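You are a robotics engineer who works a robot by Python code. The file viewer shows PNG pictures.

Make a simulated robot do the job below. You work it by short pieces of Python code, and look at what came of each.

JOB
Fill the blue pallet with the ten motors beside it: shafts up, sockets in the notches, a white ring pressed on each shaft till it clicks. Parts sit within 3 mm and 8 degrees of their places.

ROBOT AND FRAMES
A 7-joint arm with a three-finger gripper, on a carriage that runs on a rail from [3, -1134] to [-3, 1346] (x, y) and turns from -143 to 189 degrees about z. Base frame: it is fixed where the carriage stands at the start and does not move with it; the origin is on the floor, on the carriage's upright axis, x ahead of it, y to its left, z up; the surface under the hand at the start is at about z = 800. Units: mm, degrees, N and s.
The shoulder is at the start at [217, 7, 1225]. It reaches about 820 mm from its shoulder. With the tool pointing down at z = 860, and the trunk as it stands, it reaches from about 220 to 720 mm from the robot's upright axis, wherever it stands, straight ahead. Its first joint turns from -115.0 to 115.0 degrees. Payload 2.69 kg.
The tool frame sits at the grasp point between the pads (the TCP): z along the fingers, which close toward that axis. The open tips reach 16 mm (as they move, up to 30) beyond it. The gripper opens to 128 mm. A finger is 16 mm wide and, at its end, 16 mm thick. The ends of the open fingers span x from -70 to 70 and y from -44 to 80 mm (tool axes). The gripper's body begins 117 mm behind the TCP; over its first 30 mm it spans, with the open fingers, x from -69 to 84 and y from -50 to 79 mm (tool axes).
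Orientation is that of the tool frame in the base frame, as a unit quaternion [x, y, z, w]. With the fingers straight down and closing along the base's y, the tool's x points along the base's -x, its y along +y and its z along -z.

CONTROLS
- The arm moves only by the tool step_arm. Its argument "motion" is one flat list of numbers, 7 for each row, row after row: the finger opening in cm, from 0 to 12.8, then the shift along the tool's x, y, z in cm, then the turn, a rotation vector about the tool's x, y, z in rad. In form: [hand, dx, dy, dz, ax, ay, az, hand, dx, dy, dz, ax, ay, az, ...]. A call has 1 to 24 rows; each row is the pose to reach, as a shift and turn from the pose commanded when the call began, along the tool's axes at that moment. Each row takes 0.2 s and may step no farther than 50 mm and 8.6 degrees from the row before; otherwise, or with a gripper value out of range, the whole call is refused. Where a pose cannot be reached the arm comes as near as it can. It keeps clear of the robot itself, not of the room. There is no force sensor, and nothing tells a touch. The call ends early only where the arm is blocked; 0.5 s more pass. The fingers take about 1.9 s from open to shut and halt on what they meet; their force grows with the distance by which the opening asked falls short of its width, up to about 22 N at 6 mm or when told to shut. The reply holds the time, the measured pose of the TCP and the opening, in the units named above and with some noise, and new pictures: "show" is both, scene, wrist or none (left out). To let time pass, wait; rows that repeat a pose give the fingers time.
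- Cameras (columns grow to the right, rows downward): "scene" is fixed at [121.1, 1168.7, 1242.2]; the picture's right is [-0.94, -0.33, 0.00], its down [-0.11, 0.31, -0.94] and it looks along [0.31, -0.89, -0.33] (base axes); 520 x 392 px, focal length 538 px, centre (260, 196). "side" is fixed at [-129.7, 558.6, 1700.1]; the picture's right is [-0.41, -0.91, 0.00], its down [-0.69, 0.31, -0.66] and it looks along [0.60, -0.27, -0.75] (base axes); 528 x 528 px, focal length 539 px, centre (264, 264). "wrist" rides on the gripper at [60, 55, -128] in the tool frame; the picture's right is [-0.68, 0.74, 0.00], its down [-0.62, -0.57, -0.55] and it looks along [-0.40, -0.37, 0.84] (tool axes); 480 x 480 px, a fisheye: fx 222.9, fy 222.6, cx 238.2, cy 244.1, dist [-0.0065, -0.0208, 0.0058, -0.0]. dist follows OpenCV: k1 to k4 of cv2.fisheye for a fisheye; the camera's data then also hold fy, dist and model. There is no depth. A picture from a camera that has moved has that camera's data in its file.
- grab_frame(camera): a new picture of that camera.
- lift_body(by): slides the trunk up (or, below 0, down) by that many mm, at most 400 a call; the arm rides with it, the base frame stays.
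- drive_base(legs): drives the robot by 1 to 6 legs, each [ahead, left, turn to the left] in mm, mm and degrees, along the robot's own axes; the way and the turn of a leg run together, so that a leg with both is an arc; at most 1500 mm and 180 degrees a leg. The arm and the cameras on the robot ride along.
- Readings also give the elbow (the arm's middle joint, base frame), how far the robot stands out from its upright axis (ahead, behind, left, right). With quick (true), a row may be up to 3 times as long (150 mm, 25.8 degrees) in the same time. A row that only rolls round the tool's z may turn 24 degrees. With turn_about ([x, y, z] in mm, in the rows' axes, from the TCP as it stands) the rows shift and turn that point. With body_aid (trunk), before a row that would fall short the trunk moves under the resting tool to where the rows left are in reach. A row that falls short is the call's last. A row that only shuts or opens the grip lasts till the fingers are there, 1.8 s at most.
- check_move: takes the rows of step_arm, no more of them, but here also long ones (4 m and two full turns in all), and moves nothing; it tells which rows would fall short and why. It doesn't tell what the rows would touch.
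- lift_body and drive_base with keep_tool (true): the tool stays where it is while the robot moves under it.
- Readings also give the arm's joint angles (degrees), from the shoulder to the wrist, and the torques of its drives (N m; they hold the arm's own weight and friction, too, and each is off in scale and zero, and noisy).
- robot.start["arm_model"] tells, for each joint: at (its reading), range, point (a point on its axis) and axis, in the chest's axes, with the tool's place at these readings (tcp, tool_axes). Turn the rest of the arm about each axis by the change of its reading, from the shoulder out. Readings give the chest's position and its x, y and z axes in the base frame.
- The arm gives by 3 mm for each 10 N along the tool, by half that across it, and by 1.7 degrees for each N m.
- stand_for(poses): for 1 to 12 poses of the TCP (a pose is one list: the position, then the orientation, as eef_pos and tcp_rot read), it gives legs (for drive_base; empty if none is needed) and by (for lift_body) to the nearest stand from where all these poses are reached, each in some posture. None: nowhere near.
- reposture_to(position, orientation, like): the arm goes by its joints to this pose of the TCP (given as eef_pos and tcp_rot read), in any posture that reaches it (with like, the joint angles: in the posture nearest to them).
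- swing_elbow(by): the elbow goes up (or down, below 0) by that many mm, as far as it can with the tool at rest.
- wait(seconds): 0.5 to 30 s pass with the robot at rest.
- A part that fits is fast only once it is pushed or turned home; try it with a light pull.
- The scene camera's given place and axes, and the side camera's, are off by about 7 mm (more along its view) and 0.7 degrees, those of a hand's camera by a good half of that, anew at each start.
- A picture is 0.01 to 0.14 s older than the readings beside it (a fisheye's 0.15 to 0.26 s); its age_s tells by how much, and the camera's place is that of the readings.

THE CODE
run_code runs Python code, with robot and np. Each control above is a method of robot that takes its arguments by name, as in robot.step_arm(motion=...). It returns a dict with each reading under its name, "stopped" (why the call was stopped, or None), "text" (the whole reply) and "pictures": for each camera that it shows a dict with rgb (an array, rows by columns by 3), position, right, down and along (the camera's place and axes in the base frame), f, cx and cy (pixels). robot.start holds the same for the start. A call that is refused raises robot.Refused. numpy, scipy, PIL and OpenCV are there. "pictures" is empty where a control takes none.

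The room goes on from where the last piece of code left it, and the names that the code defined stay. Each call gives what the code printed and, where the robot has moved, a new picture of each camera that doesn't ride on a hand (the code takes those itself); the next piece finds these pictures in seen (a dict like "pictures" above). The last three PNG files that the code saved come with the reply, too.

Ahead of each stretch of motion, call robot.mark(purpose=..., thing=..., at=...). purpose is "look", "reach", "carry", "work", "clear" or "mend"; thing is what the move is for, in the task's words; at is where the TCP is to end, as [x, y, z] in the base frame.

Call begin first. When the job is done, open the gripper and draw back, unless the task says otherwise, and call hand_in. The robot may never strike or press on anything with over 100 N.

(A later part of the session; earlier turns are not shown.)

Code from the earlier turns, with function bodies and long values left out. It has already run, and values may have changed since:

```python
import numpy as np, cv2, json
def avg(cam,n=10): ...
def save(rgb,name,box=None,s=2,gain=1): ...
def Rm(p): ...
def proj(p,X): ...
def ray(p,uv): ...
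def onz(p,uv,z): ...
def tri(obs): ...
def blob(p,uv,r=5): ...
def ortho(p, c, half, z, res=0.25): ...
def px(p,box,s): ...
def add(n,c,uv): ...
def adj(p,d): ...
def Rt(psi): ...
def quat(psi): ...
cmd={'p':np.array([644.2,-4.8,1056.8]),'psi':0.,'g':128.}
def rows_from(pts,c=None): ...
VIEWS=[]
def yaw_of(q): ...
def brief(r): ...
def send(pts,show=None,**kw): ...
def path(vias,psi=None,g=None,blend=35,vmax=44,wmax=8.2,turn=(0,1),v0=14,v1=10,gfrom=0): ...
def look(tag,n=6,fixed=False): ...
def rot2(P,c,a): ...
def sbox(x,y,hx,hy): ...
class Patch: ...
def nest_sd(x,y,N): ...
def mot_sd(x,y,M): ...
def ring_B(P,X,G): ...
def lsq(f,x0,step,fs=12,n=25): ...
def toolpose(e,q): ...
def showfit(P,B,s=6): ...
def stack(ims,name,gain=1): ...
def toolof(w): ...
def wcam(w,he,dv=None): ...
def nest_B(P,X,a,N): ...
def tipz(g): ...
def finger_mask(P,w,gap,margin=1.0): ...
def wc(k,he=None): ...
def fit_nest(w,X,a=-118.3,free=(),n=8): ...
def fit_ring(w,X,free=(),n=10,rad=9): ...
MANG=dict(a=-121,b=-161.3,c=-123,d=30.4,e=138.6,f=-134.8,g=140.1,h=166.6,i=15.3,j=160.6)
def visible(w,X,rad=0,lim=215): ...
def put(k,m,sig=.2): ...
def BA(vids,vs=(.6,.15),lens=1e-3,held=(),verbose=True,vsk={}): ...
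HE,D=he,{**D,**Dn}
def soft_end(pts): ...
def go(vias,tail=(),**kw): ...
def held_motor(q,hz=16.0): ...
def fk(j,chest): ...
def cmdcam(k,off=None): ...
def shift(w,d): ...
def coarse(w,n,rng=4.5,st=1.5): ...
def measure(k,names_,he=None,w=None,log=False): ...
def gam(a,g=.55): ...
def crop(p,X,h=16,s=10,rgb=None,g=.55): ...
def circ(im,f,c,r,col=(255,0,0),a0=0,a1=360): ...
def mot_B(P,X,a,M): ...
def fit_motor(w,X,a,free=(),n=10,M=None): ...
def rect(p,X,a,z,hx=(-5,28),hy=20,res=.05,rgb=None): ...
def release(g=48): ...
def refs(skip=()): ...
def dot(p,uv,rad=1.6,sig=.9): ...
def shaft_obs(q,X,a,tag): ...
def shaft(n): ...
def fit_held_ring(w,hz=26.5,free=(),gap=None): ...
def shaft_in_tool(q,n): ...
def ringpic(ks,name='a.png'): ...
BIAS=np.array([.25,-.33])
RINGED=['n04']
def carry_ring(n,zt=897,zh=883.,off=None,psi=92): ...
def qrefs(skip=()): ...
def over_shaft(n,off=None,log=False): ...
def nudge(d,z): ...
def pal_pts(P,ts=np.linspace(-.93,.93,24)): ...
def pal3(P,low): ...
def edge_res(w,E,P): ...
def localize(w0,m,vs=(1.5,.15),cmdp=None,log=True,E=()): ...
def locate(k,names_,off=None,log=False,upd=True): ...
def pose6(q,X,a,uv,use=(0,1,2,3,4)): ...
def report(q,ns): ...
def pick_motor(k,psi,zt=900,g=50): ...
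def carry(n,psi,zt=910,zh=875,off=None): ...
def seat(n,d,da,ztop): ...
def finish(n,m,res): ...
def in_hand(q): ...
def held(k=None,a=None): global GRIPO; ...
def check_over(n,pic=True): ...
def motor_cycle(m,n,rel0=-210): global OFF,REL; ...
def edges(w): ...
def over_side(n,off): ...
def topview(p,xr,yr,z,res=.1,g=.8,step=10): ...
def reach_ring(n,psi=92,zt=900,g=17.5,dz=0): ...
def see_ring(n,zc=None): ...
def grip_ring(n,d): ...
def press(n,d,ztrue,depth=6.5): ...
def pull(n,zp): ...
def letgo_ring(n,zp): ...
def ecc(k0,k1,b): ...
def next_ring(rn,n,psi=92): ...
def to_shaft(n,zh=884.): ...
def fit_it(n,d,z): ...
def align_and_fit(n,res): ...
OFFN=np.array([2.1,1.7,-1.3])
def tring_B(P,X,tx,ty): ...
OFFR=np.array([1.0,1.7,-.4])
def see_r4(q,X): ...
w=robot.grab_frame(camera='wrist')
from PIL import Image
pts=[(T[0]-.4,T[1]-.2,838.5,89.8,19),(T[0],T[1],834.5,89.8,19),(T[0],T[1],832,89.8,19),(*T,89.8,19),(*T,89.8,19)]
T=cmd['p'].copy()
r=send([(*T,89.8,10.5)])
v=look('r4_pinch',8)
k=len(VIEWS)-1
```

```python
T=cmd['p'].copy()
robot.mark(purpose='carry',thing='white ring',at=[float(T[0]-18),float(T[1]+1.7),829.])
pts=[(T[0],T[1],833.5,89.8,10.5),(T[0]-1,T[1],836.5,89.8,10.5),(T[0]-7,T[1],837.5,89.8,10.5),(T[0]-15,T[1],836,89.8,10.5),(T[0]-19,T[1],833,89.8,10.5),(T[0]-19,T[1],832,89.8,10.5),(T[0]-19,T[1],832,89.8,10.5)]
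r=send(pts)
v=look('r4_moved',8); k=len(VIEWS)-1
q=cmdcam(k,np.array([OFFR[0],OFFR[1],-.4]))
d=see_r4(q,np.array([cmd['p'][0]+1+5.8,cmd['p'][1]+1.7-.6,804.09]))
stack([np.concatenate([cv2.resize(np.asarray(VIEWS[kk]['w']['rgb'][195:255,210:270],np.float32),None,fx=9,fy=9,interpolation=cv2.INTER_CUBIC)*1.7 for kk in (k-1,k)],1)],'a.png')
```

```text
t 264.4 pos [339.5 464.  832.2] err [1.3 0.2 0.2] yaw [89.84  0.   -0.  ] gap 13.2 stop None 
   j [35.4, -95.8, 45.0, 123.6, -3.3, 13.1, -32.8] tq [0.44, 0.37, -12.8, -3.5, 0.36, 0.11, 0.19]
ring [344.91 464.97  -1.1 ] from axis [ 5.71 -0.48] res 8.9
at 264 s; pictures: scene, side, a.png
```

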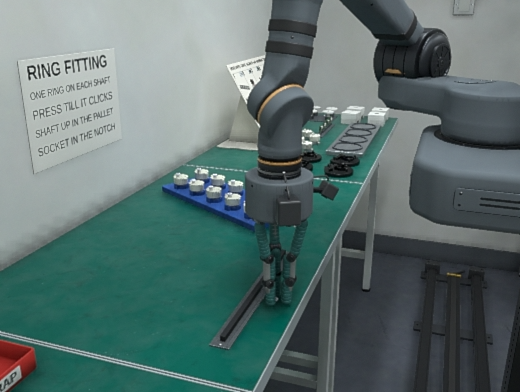

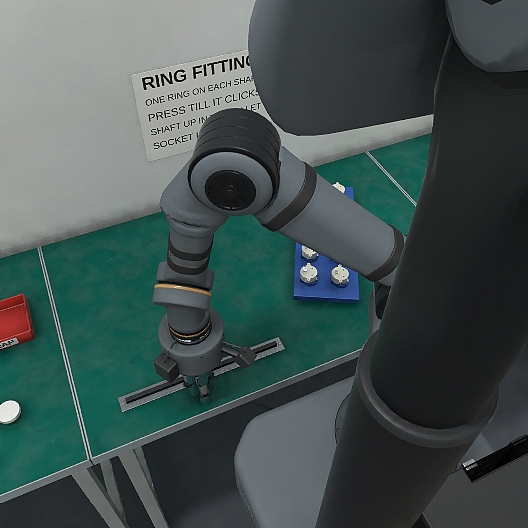

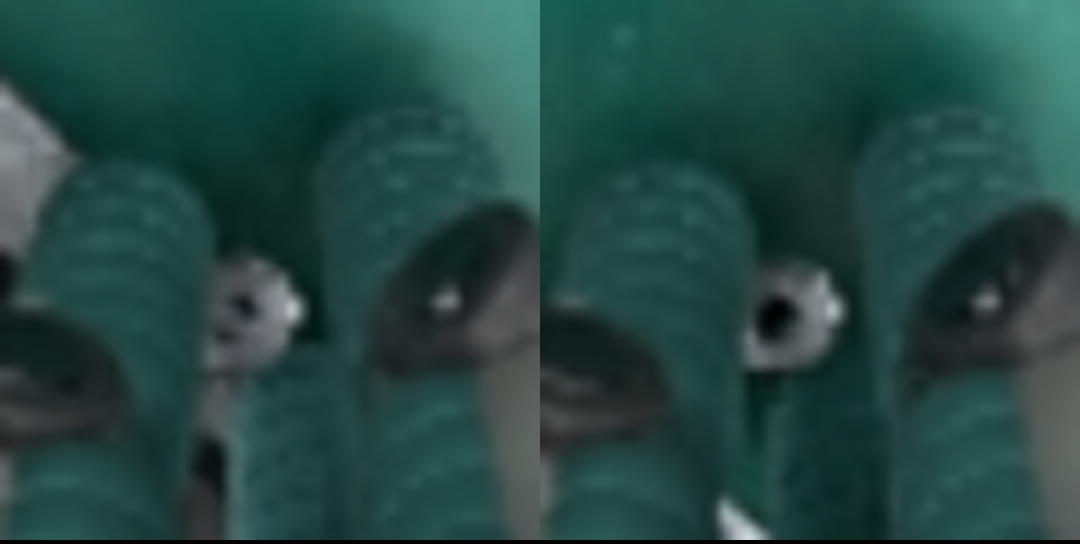

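```python
T=cmd['p'].copy()
r=send([(T[0],T[1],z,89.8,10.5) for z in (829.3,827.6,827.2)])
r=send([(T[0],T[1],827.2,89.8,19)])
D['r4']=np.array([T[0]+1+5.7,T[1]+1.7-.5,D['r5'][2]])
robot.mark(purpose='reach',thing='white ring',at=[float(D['r4'][0]),float(D['r4'][1]),828.3])
r=send([(T[0]+1.5,T[1]-.1,829.6,89.8,19),(T[0]+4.6,T[1]-.4,829.6,89.8,19),(T[0]+5.7,T[1]-.5,828,89.8,19),(T[0]+5.7,T[1]-.5,826.8,89.8,19),(T[0]+5.7,T[1]-.5,826.8,89.8,19)])
d=see_ring('r4')
```

```text
t 265.8 pos [339.6 465.5 828. ] err [1.4 1.8 0.8] yaw [89.84 -0.08  0.08] gap 12.7 stop None 
   j [35.7, -95.9, 45.7, 123.5, -3.0, 12.2, -32.7] tq [1.1, 0.86, -10.93, -2.8, 0.1, 0.16, 0.22]
t 266.4 pos [339.7 465.4 828.5] err [1.5 1.6 1.3] yaw [89.76 -0.08  0.24] gap 18.3 stop None 
   j [35.7, -95.9, 45.6, 123.5, -2.9, 12.3, -32.7] tq [0.84, 0.44, -10.91, -2.82, 0.18, 0.2, 0.12]
t 267.5 pos [344.7 463.5 827.9] err [0.8 0.2 1.1] yaw [89.76  0.   -0.  ] gap 18.7 stop None 
   j [35.5, -94.9, 45.8, 123.0, -3.0, 13.0, -33.8] tq [0.45, 0.92, -10.83, -3.63, 0.06, -0.24, 0.25]
r4 ring from the axis [0.9  1.18] res 12.5
at 268 s; pictures: scene, side, c.png
```

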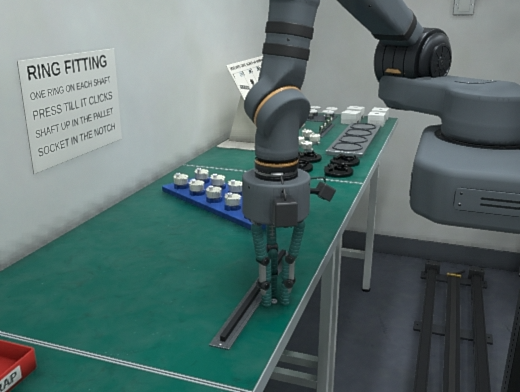

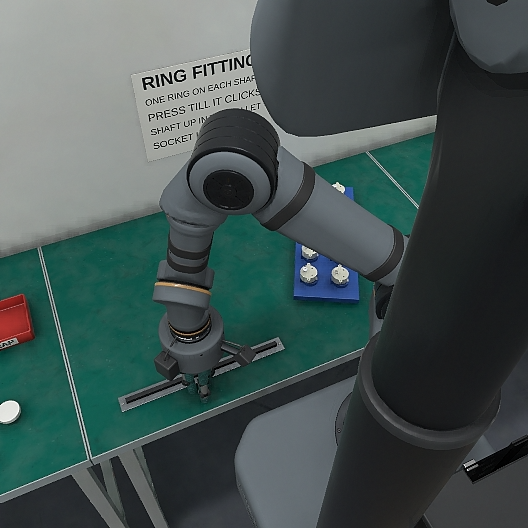

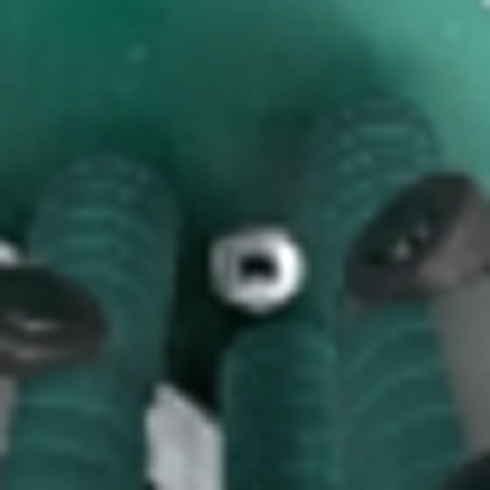

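```python
g=grip_ring('r4',d); print(g)
ks=[i for i,v in enumerate(VIEWS) if v['tag'].startswith('grip_r')]
print([(VIEWS[i]['tag'],VIEWS[i]['gap']) for i in ks])
ringpic(ks[-3:])
print(BIAS,OFFN,RINGED)
```

```text
t 268.5 pos [345.3 465.5 827.9] err [1.4 2.2 1.1] yaw [90.16  0.   -0.  ] gap 10.1 stop None 
   j [35.3, -94.7, 45.9, 122.9, -3.3, 12.9, -33.9] tq [0.59, -0.09, -11.4, -2.98, 0.35, -0.03, 0.18]
10.1
[('grip_r5', 9.9), ('grip_r3', 9.9), ('grip_r3b', 9.9), ('grip_r1', 10.4), ('grip_r6', 10.1), ('grip_r7', 10.2), ('grip_r2', 10.1), ('grip_r8', 10.1), ('grip_r9', 10.4), ('grip_r0', 10.0), ('grip_r4', 10.1)]
[ 0.25 -0.33] [ 2.1  1.7 -1.3] ['n04', 'n14', 'n03', 'n13', 'n02', 'n12', 'n01', 'n11', 'n00']
at 269 s; pictures: scene, side, a.png
```

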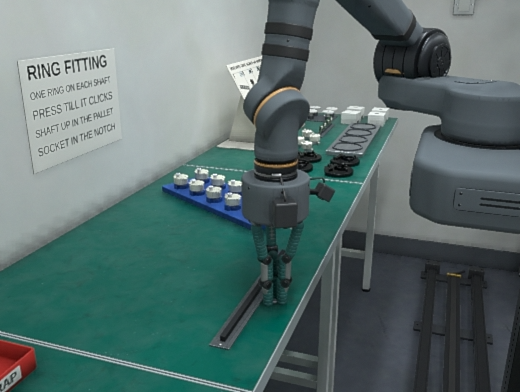

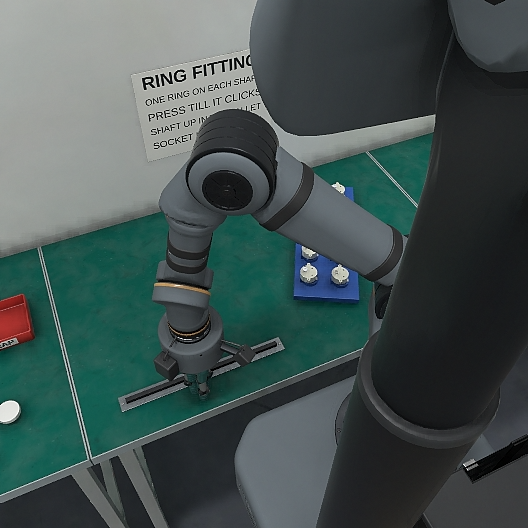

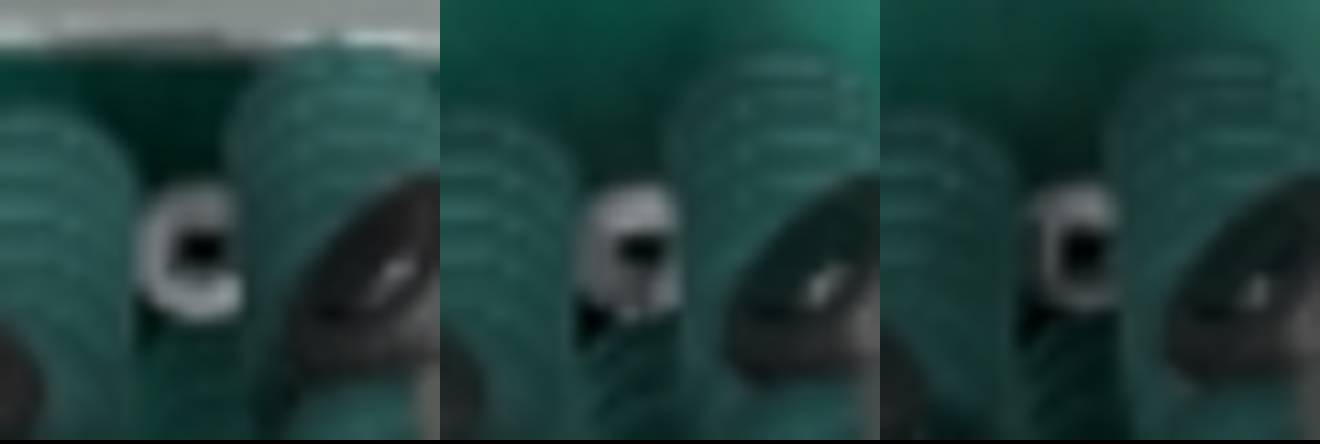

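```python
res=to_shaft('n10'); print(res)
```

```text
t 271.7 pos [463.9 123.4 884.7] err [ 3.6  0.9 -0.6] yaw [92.43 -0.16  0.17] gap 10.1 stop None 
   j [61.5, -56.8, 36.7, 118.5, -6.8, 28.7, -104.9] tq [0.48, 0.0, -12.89, -4.26, 0.19, 0.21, 0.24]
loc n 5 rms 0.16 edges 28 0.57 tool [463.18 123.41 884.05] tool-cmd [ 2.87  0.92 -1.25] rot [ 0.06 -0.    0.55]
motor [ 459.17  117.2  -116.87] res 12.8 shaft-axis (base) [-0.36  0.94] tool z 884.05
correction [-0.61  1.27]
(array([-0.61,  1.27]), np.float64(884.05255356739))
at 272 s; pictures: scene, side, a.png
```

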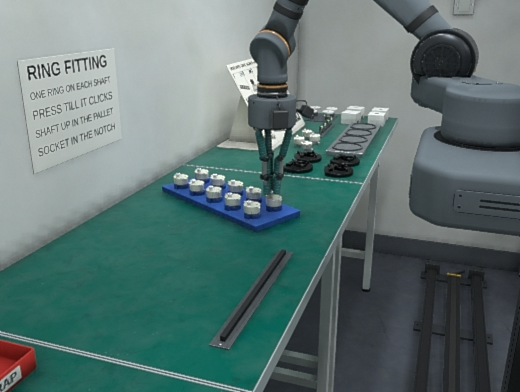

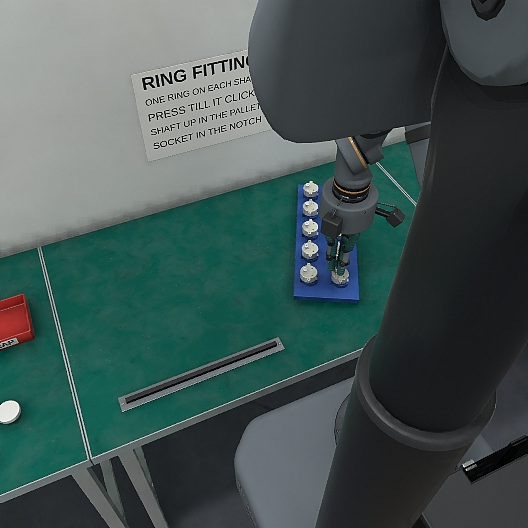

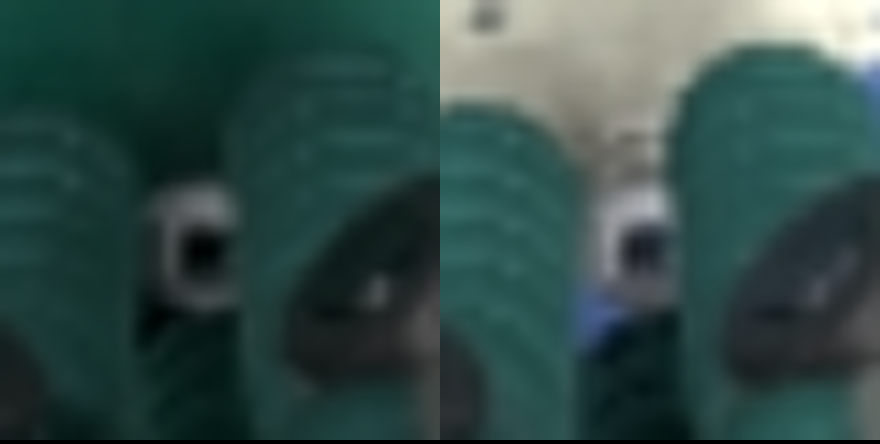

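```python
ok,zp=align_and_fit('n10',res); print(ok,zp)
```

```text
t 272.5 pos [462.3 125.3 881.4] err [ 2.5  1.9 -1.6] yaw [92.43 -0.08  0.08] gap 10.1 stop None 
   j [61.5, -56.9, 37.2, 118.6, -6.6, 28.1, -104.6] tq [1.0, 0.42, -12.88, -4.47, 0.33, 0.08, 0.18]
loc n 5 rms 0.13 edges 27 0.65 tool [462.71 125.24 881.24] tool-cmd [ 2.87  1.79 -1.8 ] rot [0.04 0.01 0.48]
motor [ 459.08  117.14 -117.28] res 12.9 shaft-axis (base) [ 0.05 -0.97] tool z 881.24
correction [-0.2  -0.64]
t 274.0 pos [461.9 125.  875.6] err [2.2 1.9 3.8] yaw [92.27 -0.08  0.24] gap 10.1 stop None 
   j [61.5, -56.9, 38.3, 118.5, -6.3, 26.8, -104.2] tq [0.45, -0.01, -8.84, -3.7, 0.32, -0.4, 0.25]
loc n 5 rms 0.13 edges 27 0.63 tool [462.49 124.82 875.11] tool-cmd [2.76 1.76 3.31] rot [ 0.01 -0.    0.48]
motor [ 459.24  117.29 -116.6 ] res 11.4 shaft-axis (base) [ 0.36 -0.34] tool z 875.11
t 275.1 pos [461.9 124.9 879.1] err [ 2.2  1.8 -0.3] yaw [92.43  0.    0.16] gap 10.1 stop None 
   j [61.5, -56.9, 37.6, 118.8, -6.4, 27.4, -104.5] tq [0.42, -0.23, -12.97, -4.27, 0.27, 0.18, 0.23]
loc n 5 rms 0.1 edges 27 0.56 tool [462.44 124.88 877.43] tool-cmd [ 2.71  1.81 -1.98] rot [0.02 0.03 0.48]
tool rose 2.3 motor shift in picture [0.51 0.44] (a motor left behind would shift by -1.3 px)
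True 875.110275392109
at 275 s; pictures: scene, side, a.png, b.png
```

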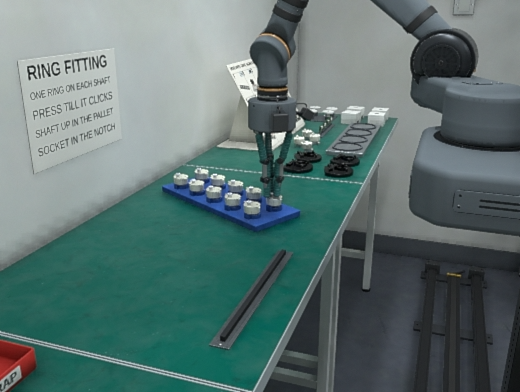

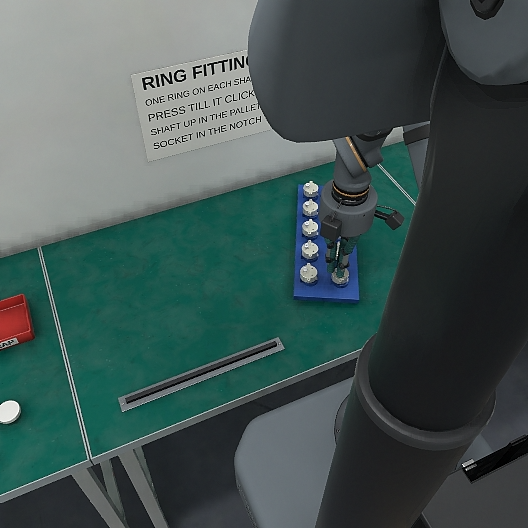

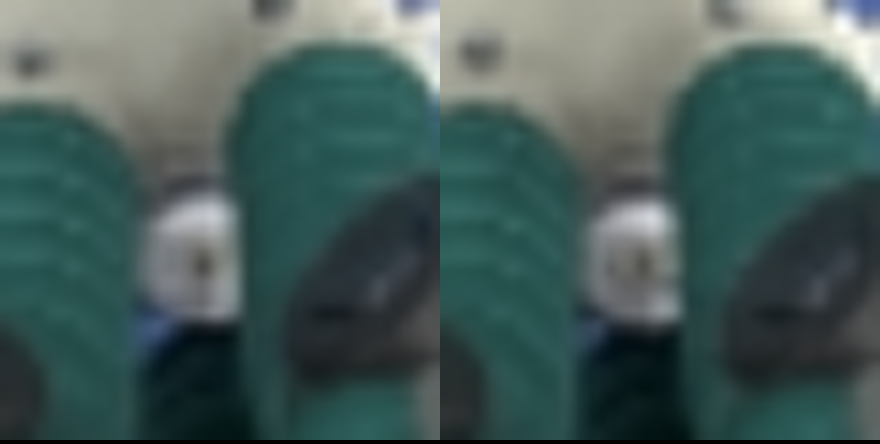

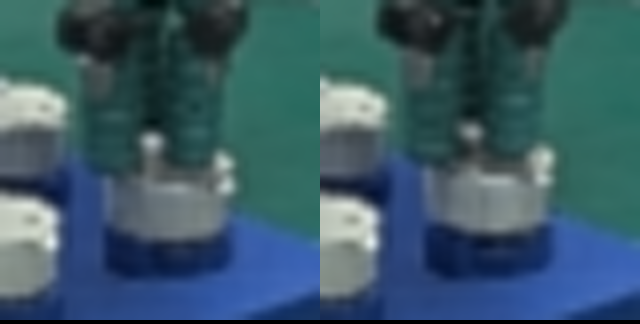

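```python
letgo_ring('n10',zp)
p0=cmd['p'].copy()
robot.mark(purpose='clear',thing='white ring',at=[float(p0[0]),float(p0[1]),915.])
r=send([(p0[0],p0[1],z,92,g) for z,g in ((879,17.5),(886,17.5),(896,24),(906,38),(913,52),(915,62),(915,62))])
v=look('final1',12,True); k=len(VIEWS)-1
q=locate(k,qrefs([]),off=OFFN)
report(q,['n00','n10','n01','n11','n02','n12'])
Image.fromarray(np.clip(np.asarray(v['w']['rgb']),0,255).astype(np.uint8)).resize((1200,1200),Image.LANCZOS).save('w.png')
```

```text
t 275.7 pos [462.3 124.8 876.5] err [2.6 1.7 1.2] yaw [92.43  0.    0.16] gap 10.1 stop None 
   j [61.5, -56.9, 38.2, 118.7, -6.2, 26.7, -104.3] tq [0.5, 0.07, -11.09, -3.98, 0.31, 0.09, 0.25]
t 276.3 pos [463.2 123.3 874.1] err [ 3.5  0.2 -1.2] yaw [92.43  0.    0.16] gap 17.1 stop None 
   j [61.5, -57.0, 38.5, 118.8, -6.1, 26.3, -104.1] tq [0.83, 0.07, -12.85, -4.22, 0.25, 0.18, 0.18]
t 277.9 pos [462.1 124.2 915.5] err [2.4 1.1 0.5] yaw [92.43  0.16 -0.  ] gap 61.8 stop None 
   j [60.4, -55.6, 31.4, 118.7, -8.9, 34.8, -106.1] tq [0.8, -0.14, -11.8, -4.88, 0.3, 0.04, 0.19]
loc n 4 rms 0.21 edges 22 0.44 tool [462.51 124.75 913.05] tool-cmd [ 2.78  1.69 -1.95] rot [0.03 0.03 0.57]
n00 along 5.39 across 0.02 angle -117.8 res 12.9
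n10 along 4.51 across -0.21 angle -119.5 res 10.2
n01 along 4.41 across 0.26 angle -114.9 res 19.9
n11 along 5.24 across 0.57 angle -118.2 res 7.6
n02 along 4.89 across 0.75 angle -121.9 res 5.4
n12 along 4.37 across 0.05 angle -114.5 res 12.0
at 278 s; pictures: scene, side, w.png
```

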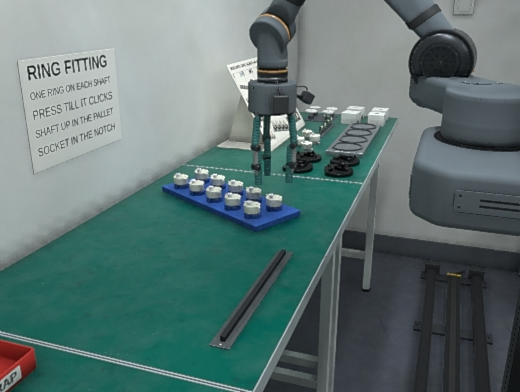

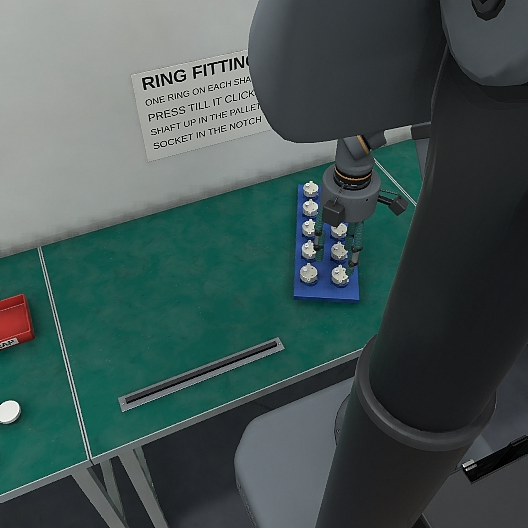

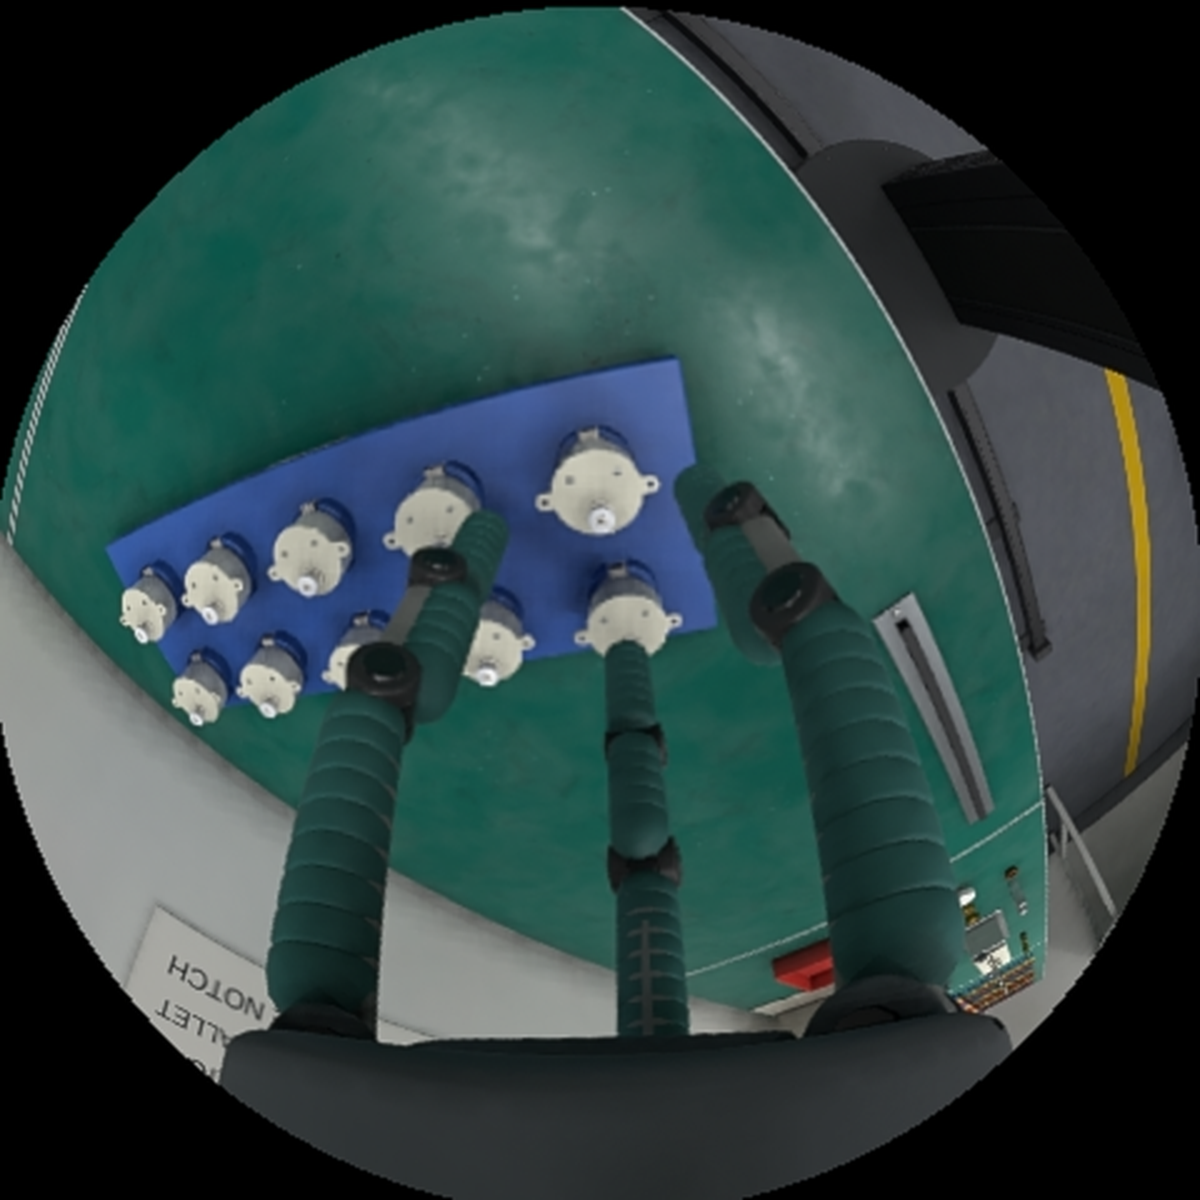

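```python
p0=cmd['p'].copy()
T=np.array([430.,135.,985.])
robot.mark(purpose='clear',thing='white ring',at=[float(x) for x in T])
pts=[]
for s,g in ((.1,75),(.3,88),(.55,100),(.78,110),(.93,118),(1,120),(1,120)):
    p=p0+(T-p0)*np.array([s*s,s*s,s]); pts.append((*p,92,g))
r=send(pts)
v=look('final2',16,True); k=len(VIEWS)-1
q=locate(k,qrefs([]),off=OFFN)
report(q,[a+b for b in '01234' for a in ('n0','n1')])
def up(im,box,s,g=1.):
    a=np.asarray(im,np.float32)[box[1]:box[3],box[0]:box[2]]
    return Image.fromarray(np.clip(cv2.resize(a,None,fx=s,fy=s,interpolation=cv2.INTER_CUBIC)*g,0,255).astype(np.uint8))
up(v['w']['rgb'],(60,150,290,310),6,1.1).save('w.png')
up(v['C'],(155,160,305,235),9).save('c.png')
up(v['S'],(285,170,370,310),8).save('s.png')
```

```text
t 279.7 pos [431.3 137.3 985.2] err [1.3 2.3 0.2] yaw [91.94  0.    0.16] gap 120.2 stop None 
   j [60.1, -56.9, 16.4, 122.8, -12.1, 47.5, -107.9] tq [0.47, 0.51, -9.56, -5.68, 0.17, 0.24, 0.18]
loc n 4 rms 0.26 edges 19 0.2 tool [431.78 137.44 982.35] tool-cmd [ 1.78  2.44 -2.65] rot [ 0.   -0.02  0.16]
n00 along 5.52 across 0.43 angle -118.2 res 13.6
n10 along 4.69 across 0.18 angle -119.5 res 9.6
n01 along 3.81 across 0.34 angle -116.1 res 13.6
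n11 along 5.19 across 0.7 angle -118.2 res 9.6
n02 along 4.61 across 0.8 angle -121.3 res 13.5
n12 along 4.49 across -0.06 angle -116.3 res 7.2
numpy/_core/_methods.py:222: RuntimeWarning: Degrees of freedom <= 0 for slice
  ret = _var(a, axis=axis, dtype=dtype, out=out, ddof=ddof,
numpy/_core/_methods.py:180: RuntimeWarning: invalid value encountered in divide
  arrmean = um.true_divide(arrmean, div, out=arrmean,
numpy/_core/_methods.py:214: RuntimeWarning: invalid value encountered in scalar divide
  ret = ret.dtype.type(ret / rcount)
n03 along 4.91 across 0.96 angle -120.7 res nan
n13 along 5.59 across 0.65 angle -118.7 res 13.4
n04 along 4.45 across 0.37 angle -126.9 res 22.6
n14 along 5.57 across 0.56 angle -119.7 res 18.6
at 280 s; pictures: scene, side, w.png, c.png, s.png
```

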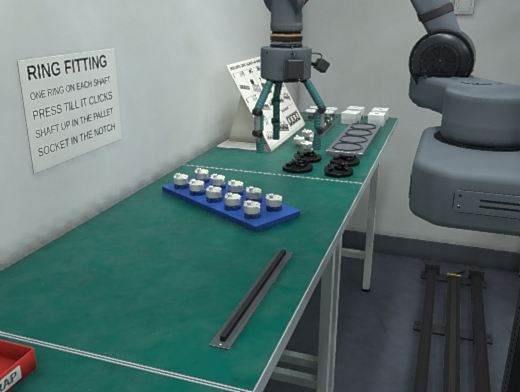

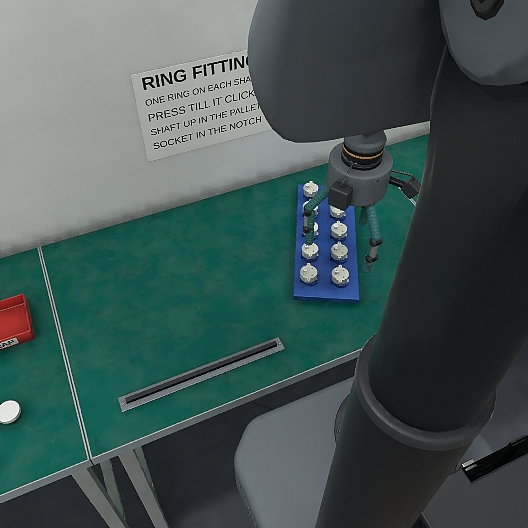

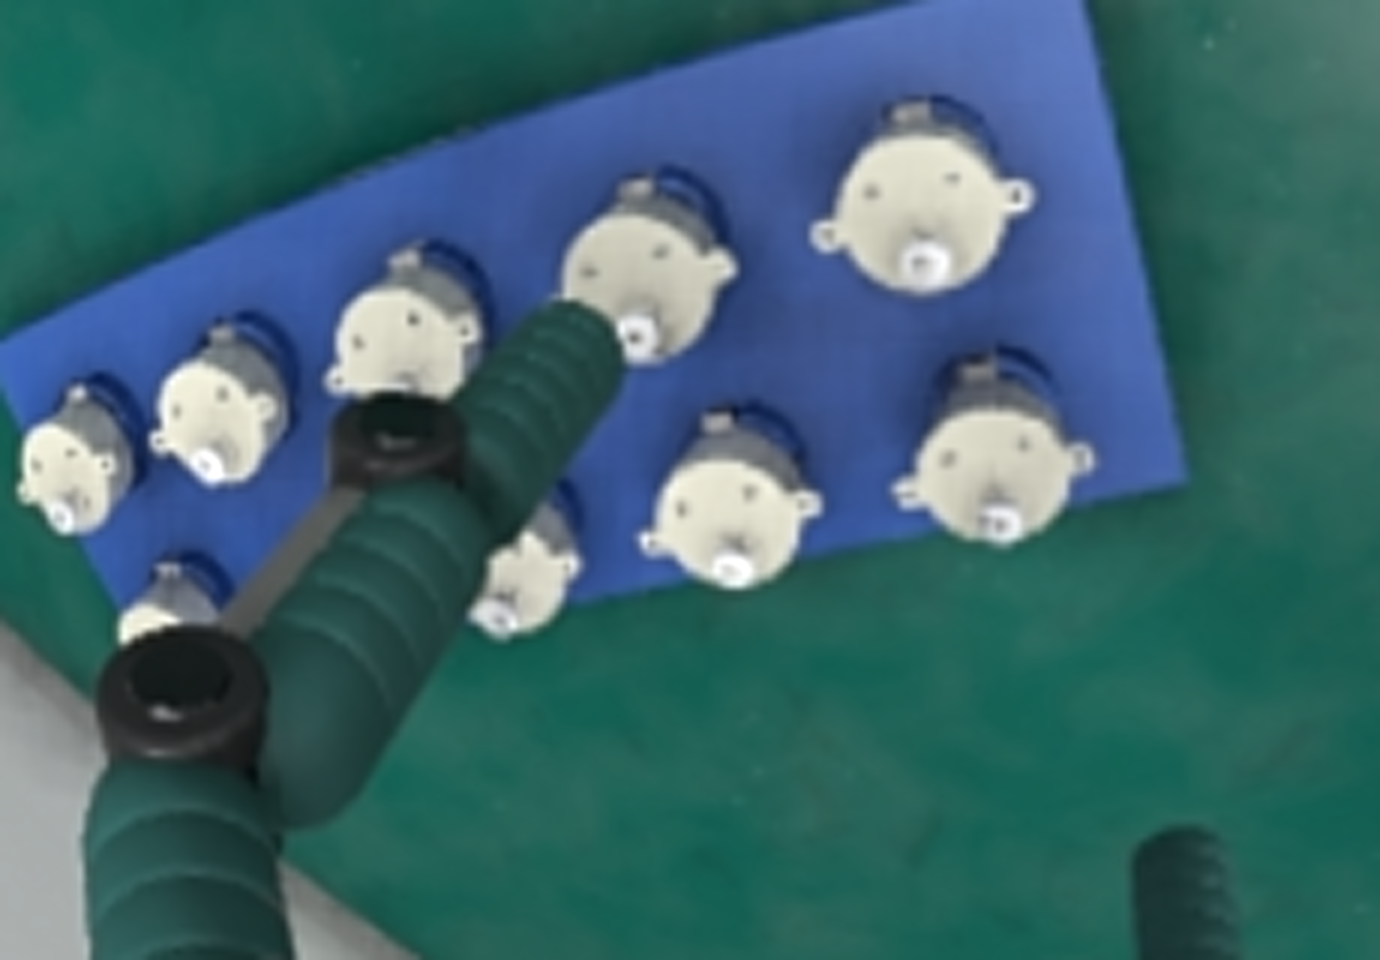

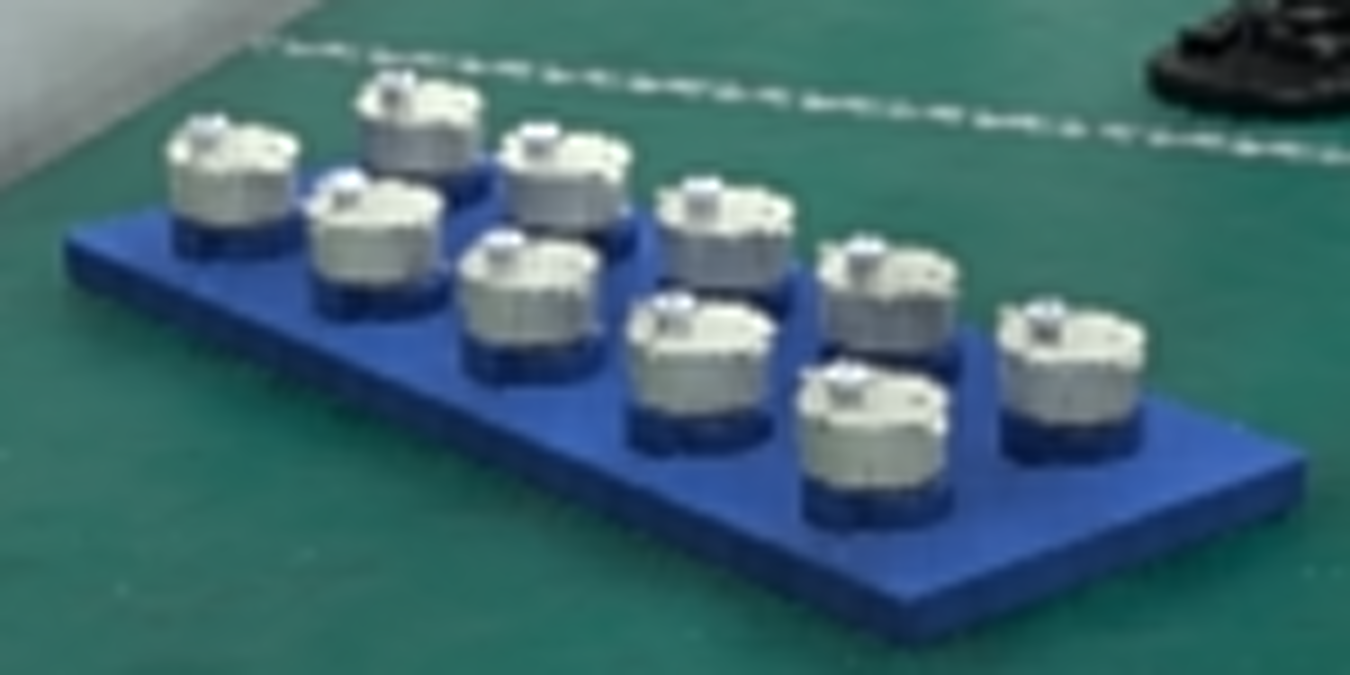

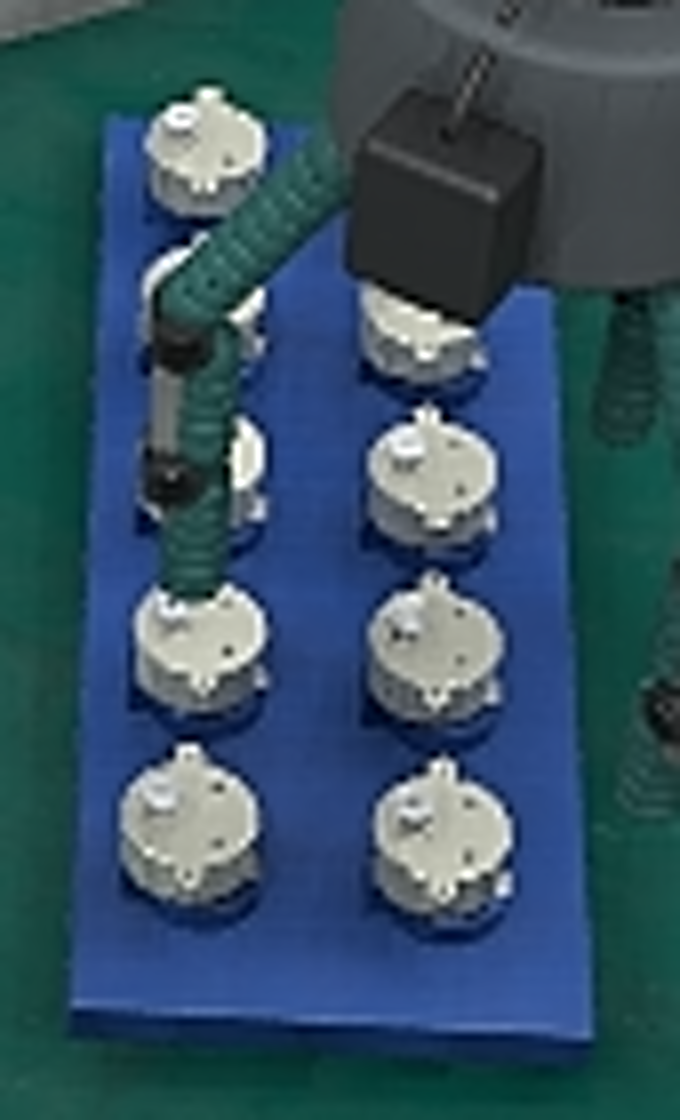

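```python
k1=[i for i,v in enumerate(VIEWS) if v['tag']=='final1'][0]
q=locate(k1,qrefs([]),off=OFFN)
report(q,['n03','n13','n04','n14'])
print({n:round(float(a),1) for n,a in MANG.items()})
up(VIEWS[k1]['w']['rgb'],(35,190,155,300),10,1.1).save('w.png')
```

```text
loc n 4 rms 0.11 edges 22 0.44 tool [462.42 124.83 913.01] tool-cmd [ 2.69  1.76 -1.99] rot [0.01 0.01 0.56]
n03 along 5.49 across 1.22 angle -120.1 res 18.9
n13 along 5.74 across 0.95 angle -118.0 res 16.1
n04 along 5.46 across 1.09 angle -119.1 res 22.3
n14 along 5.68 across 1.29 angle -119.5 res 26.0
{'a': -122.6, 'b': -162.3, 'c': -123.0, 'd': 30.9, 'e': 138.6, 'f': -135.7, 'g': 140.2, 'h': 167.7, 'i': 15.5, 'j': 162.1, 'n04': -119.4, 'n14': -119.7, 'n03': -120.7, 'n13': -118.5, 'n02': -121.4, 'n12': -114.3, 'n01': -116.3, 'n11': -117.6, 'n00': -118.2, 'n10': -119.5}
at 280 s; pictures: w.png
```

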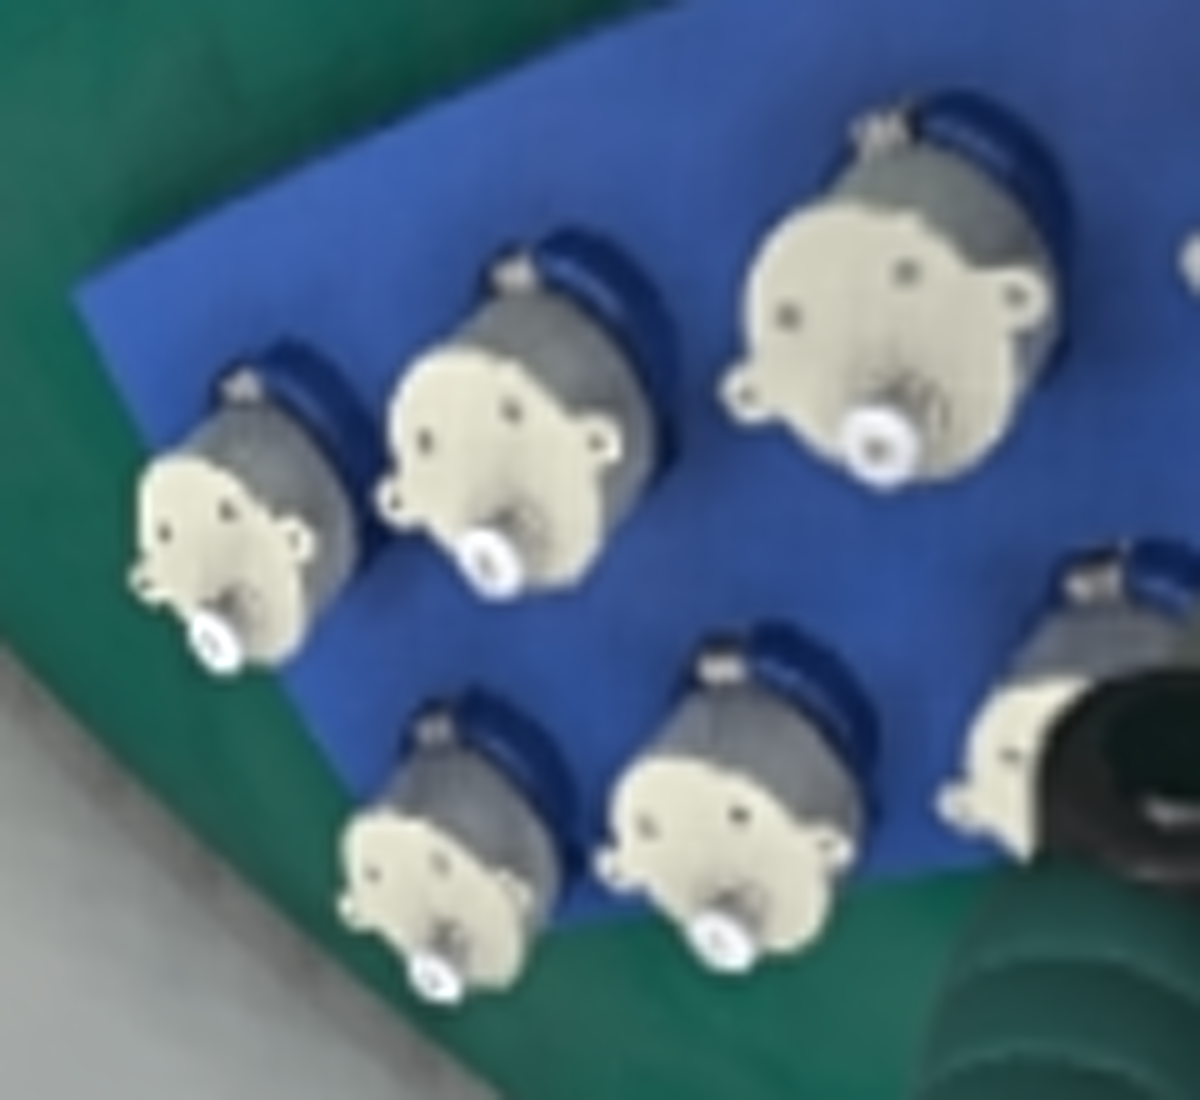

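Request:
hand_in()

```text
Handed in.
```

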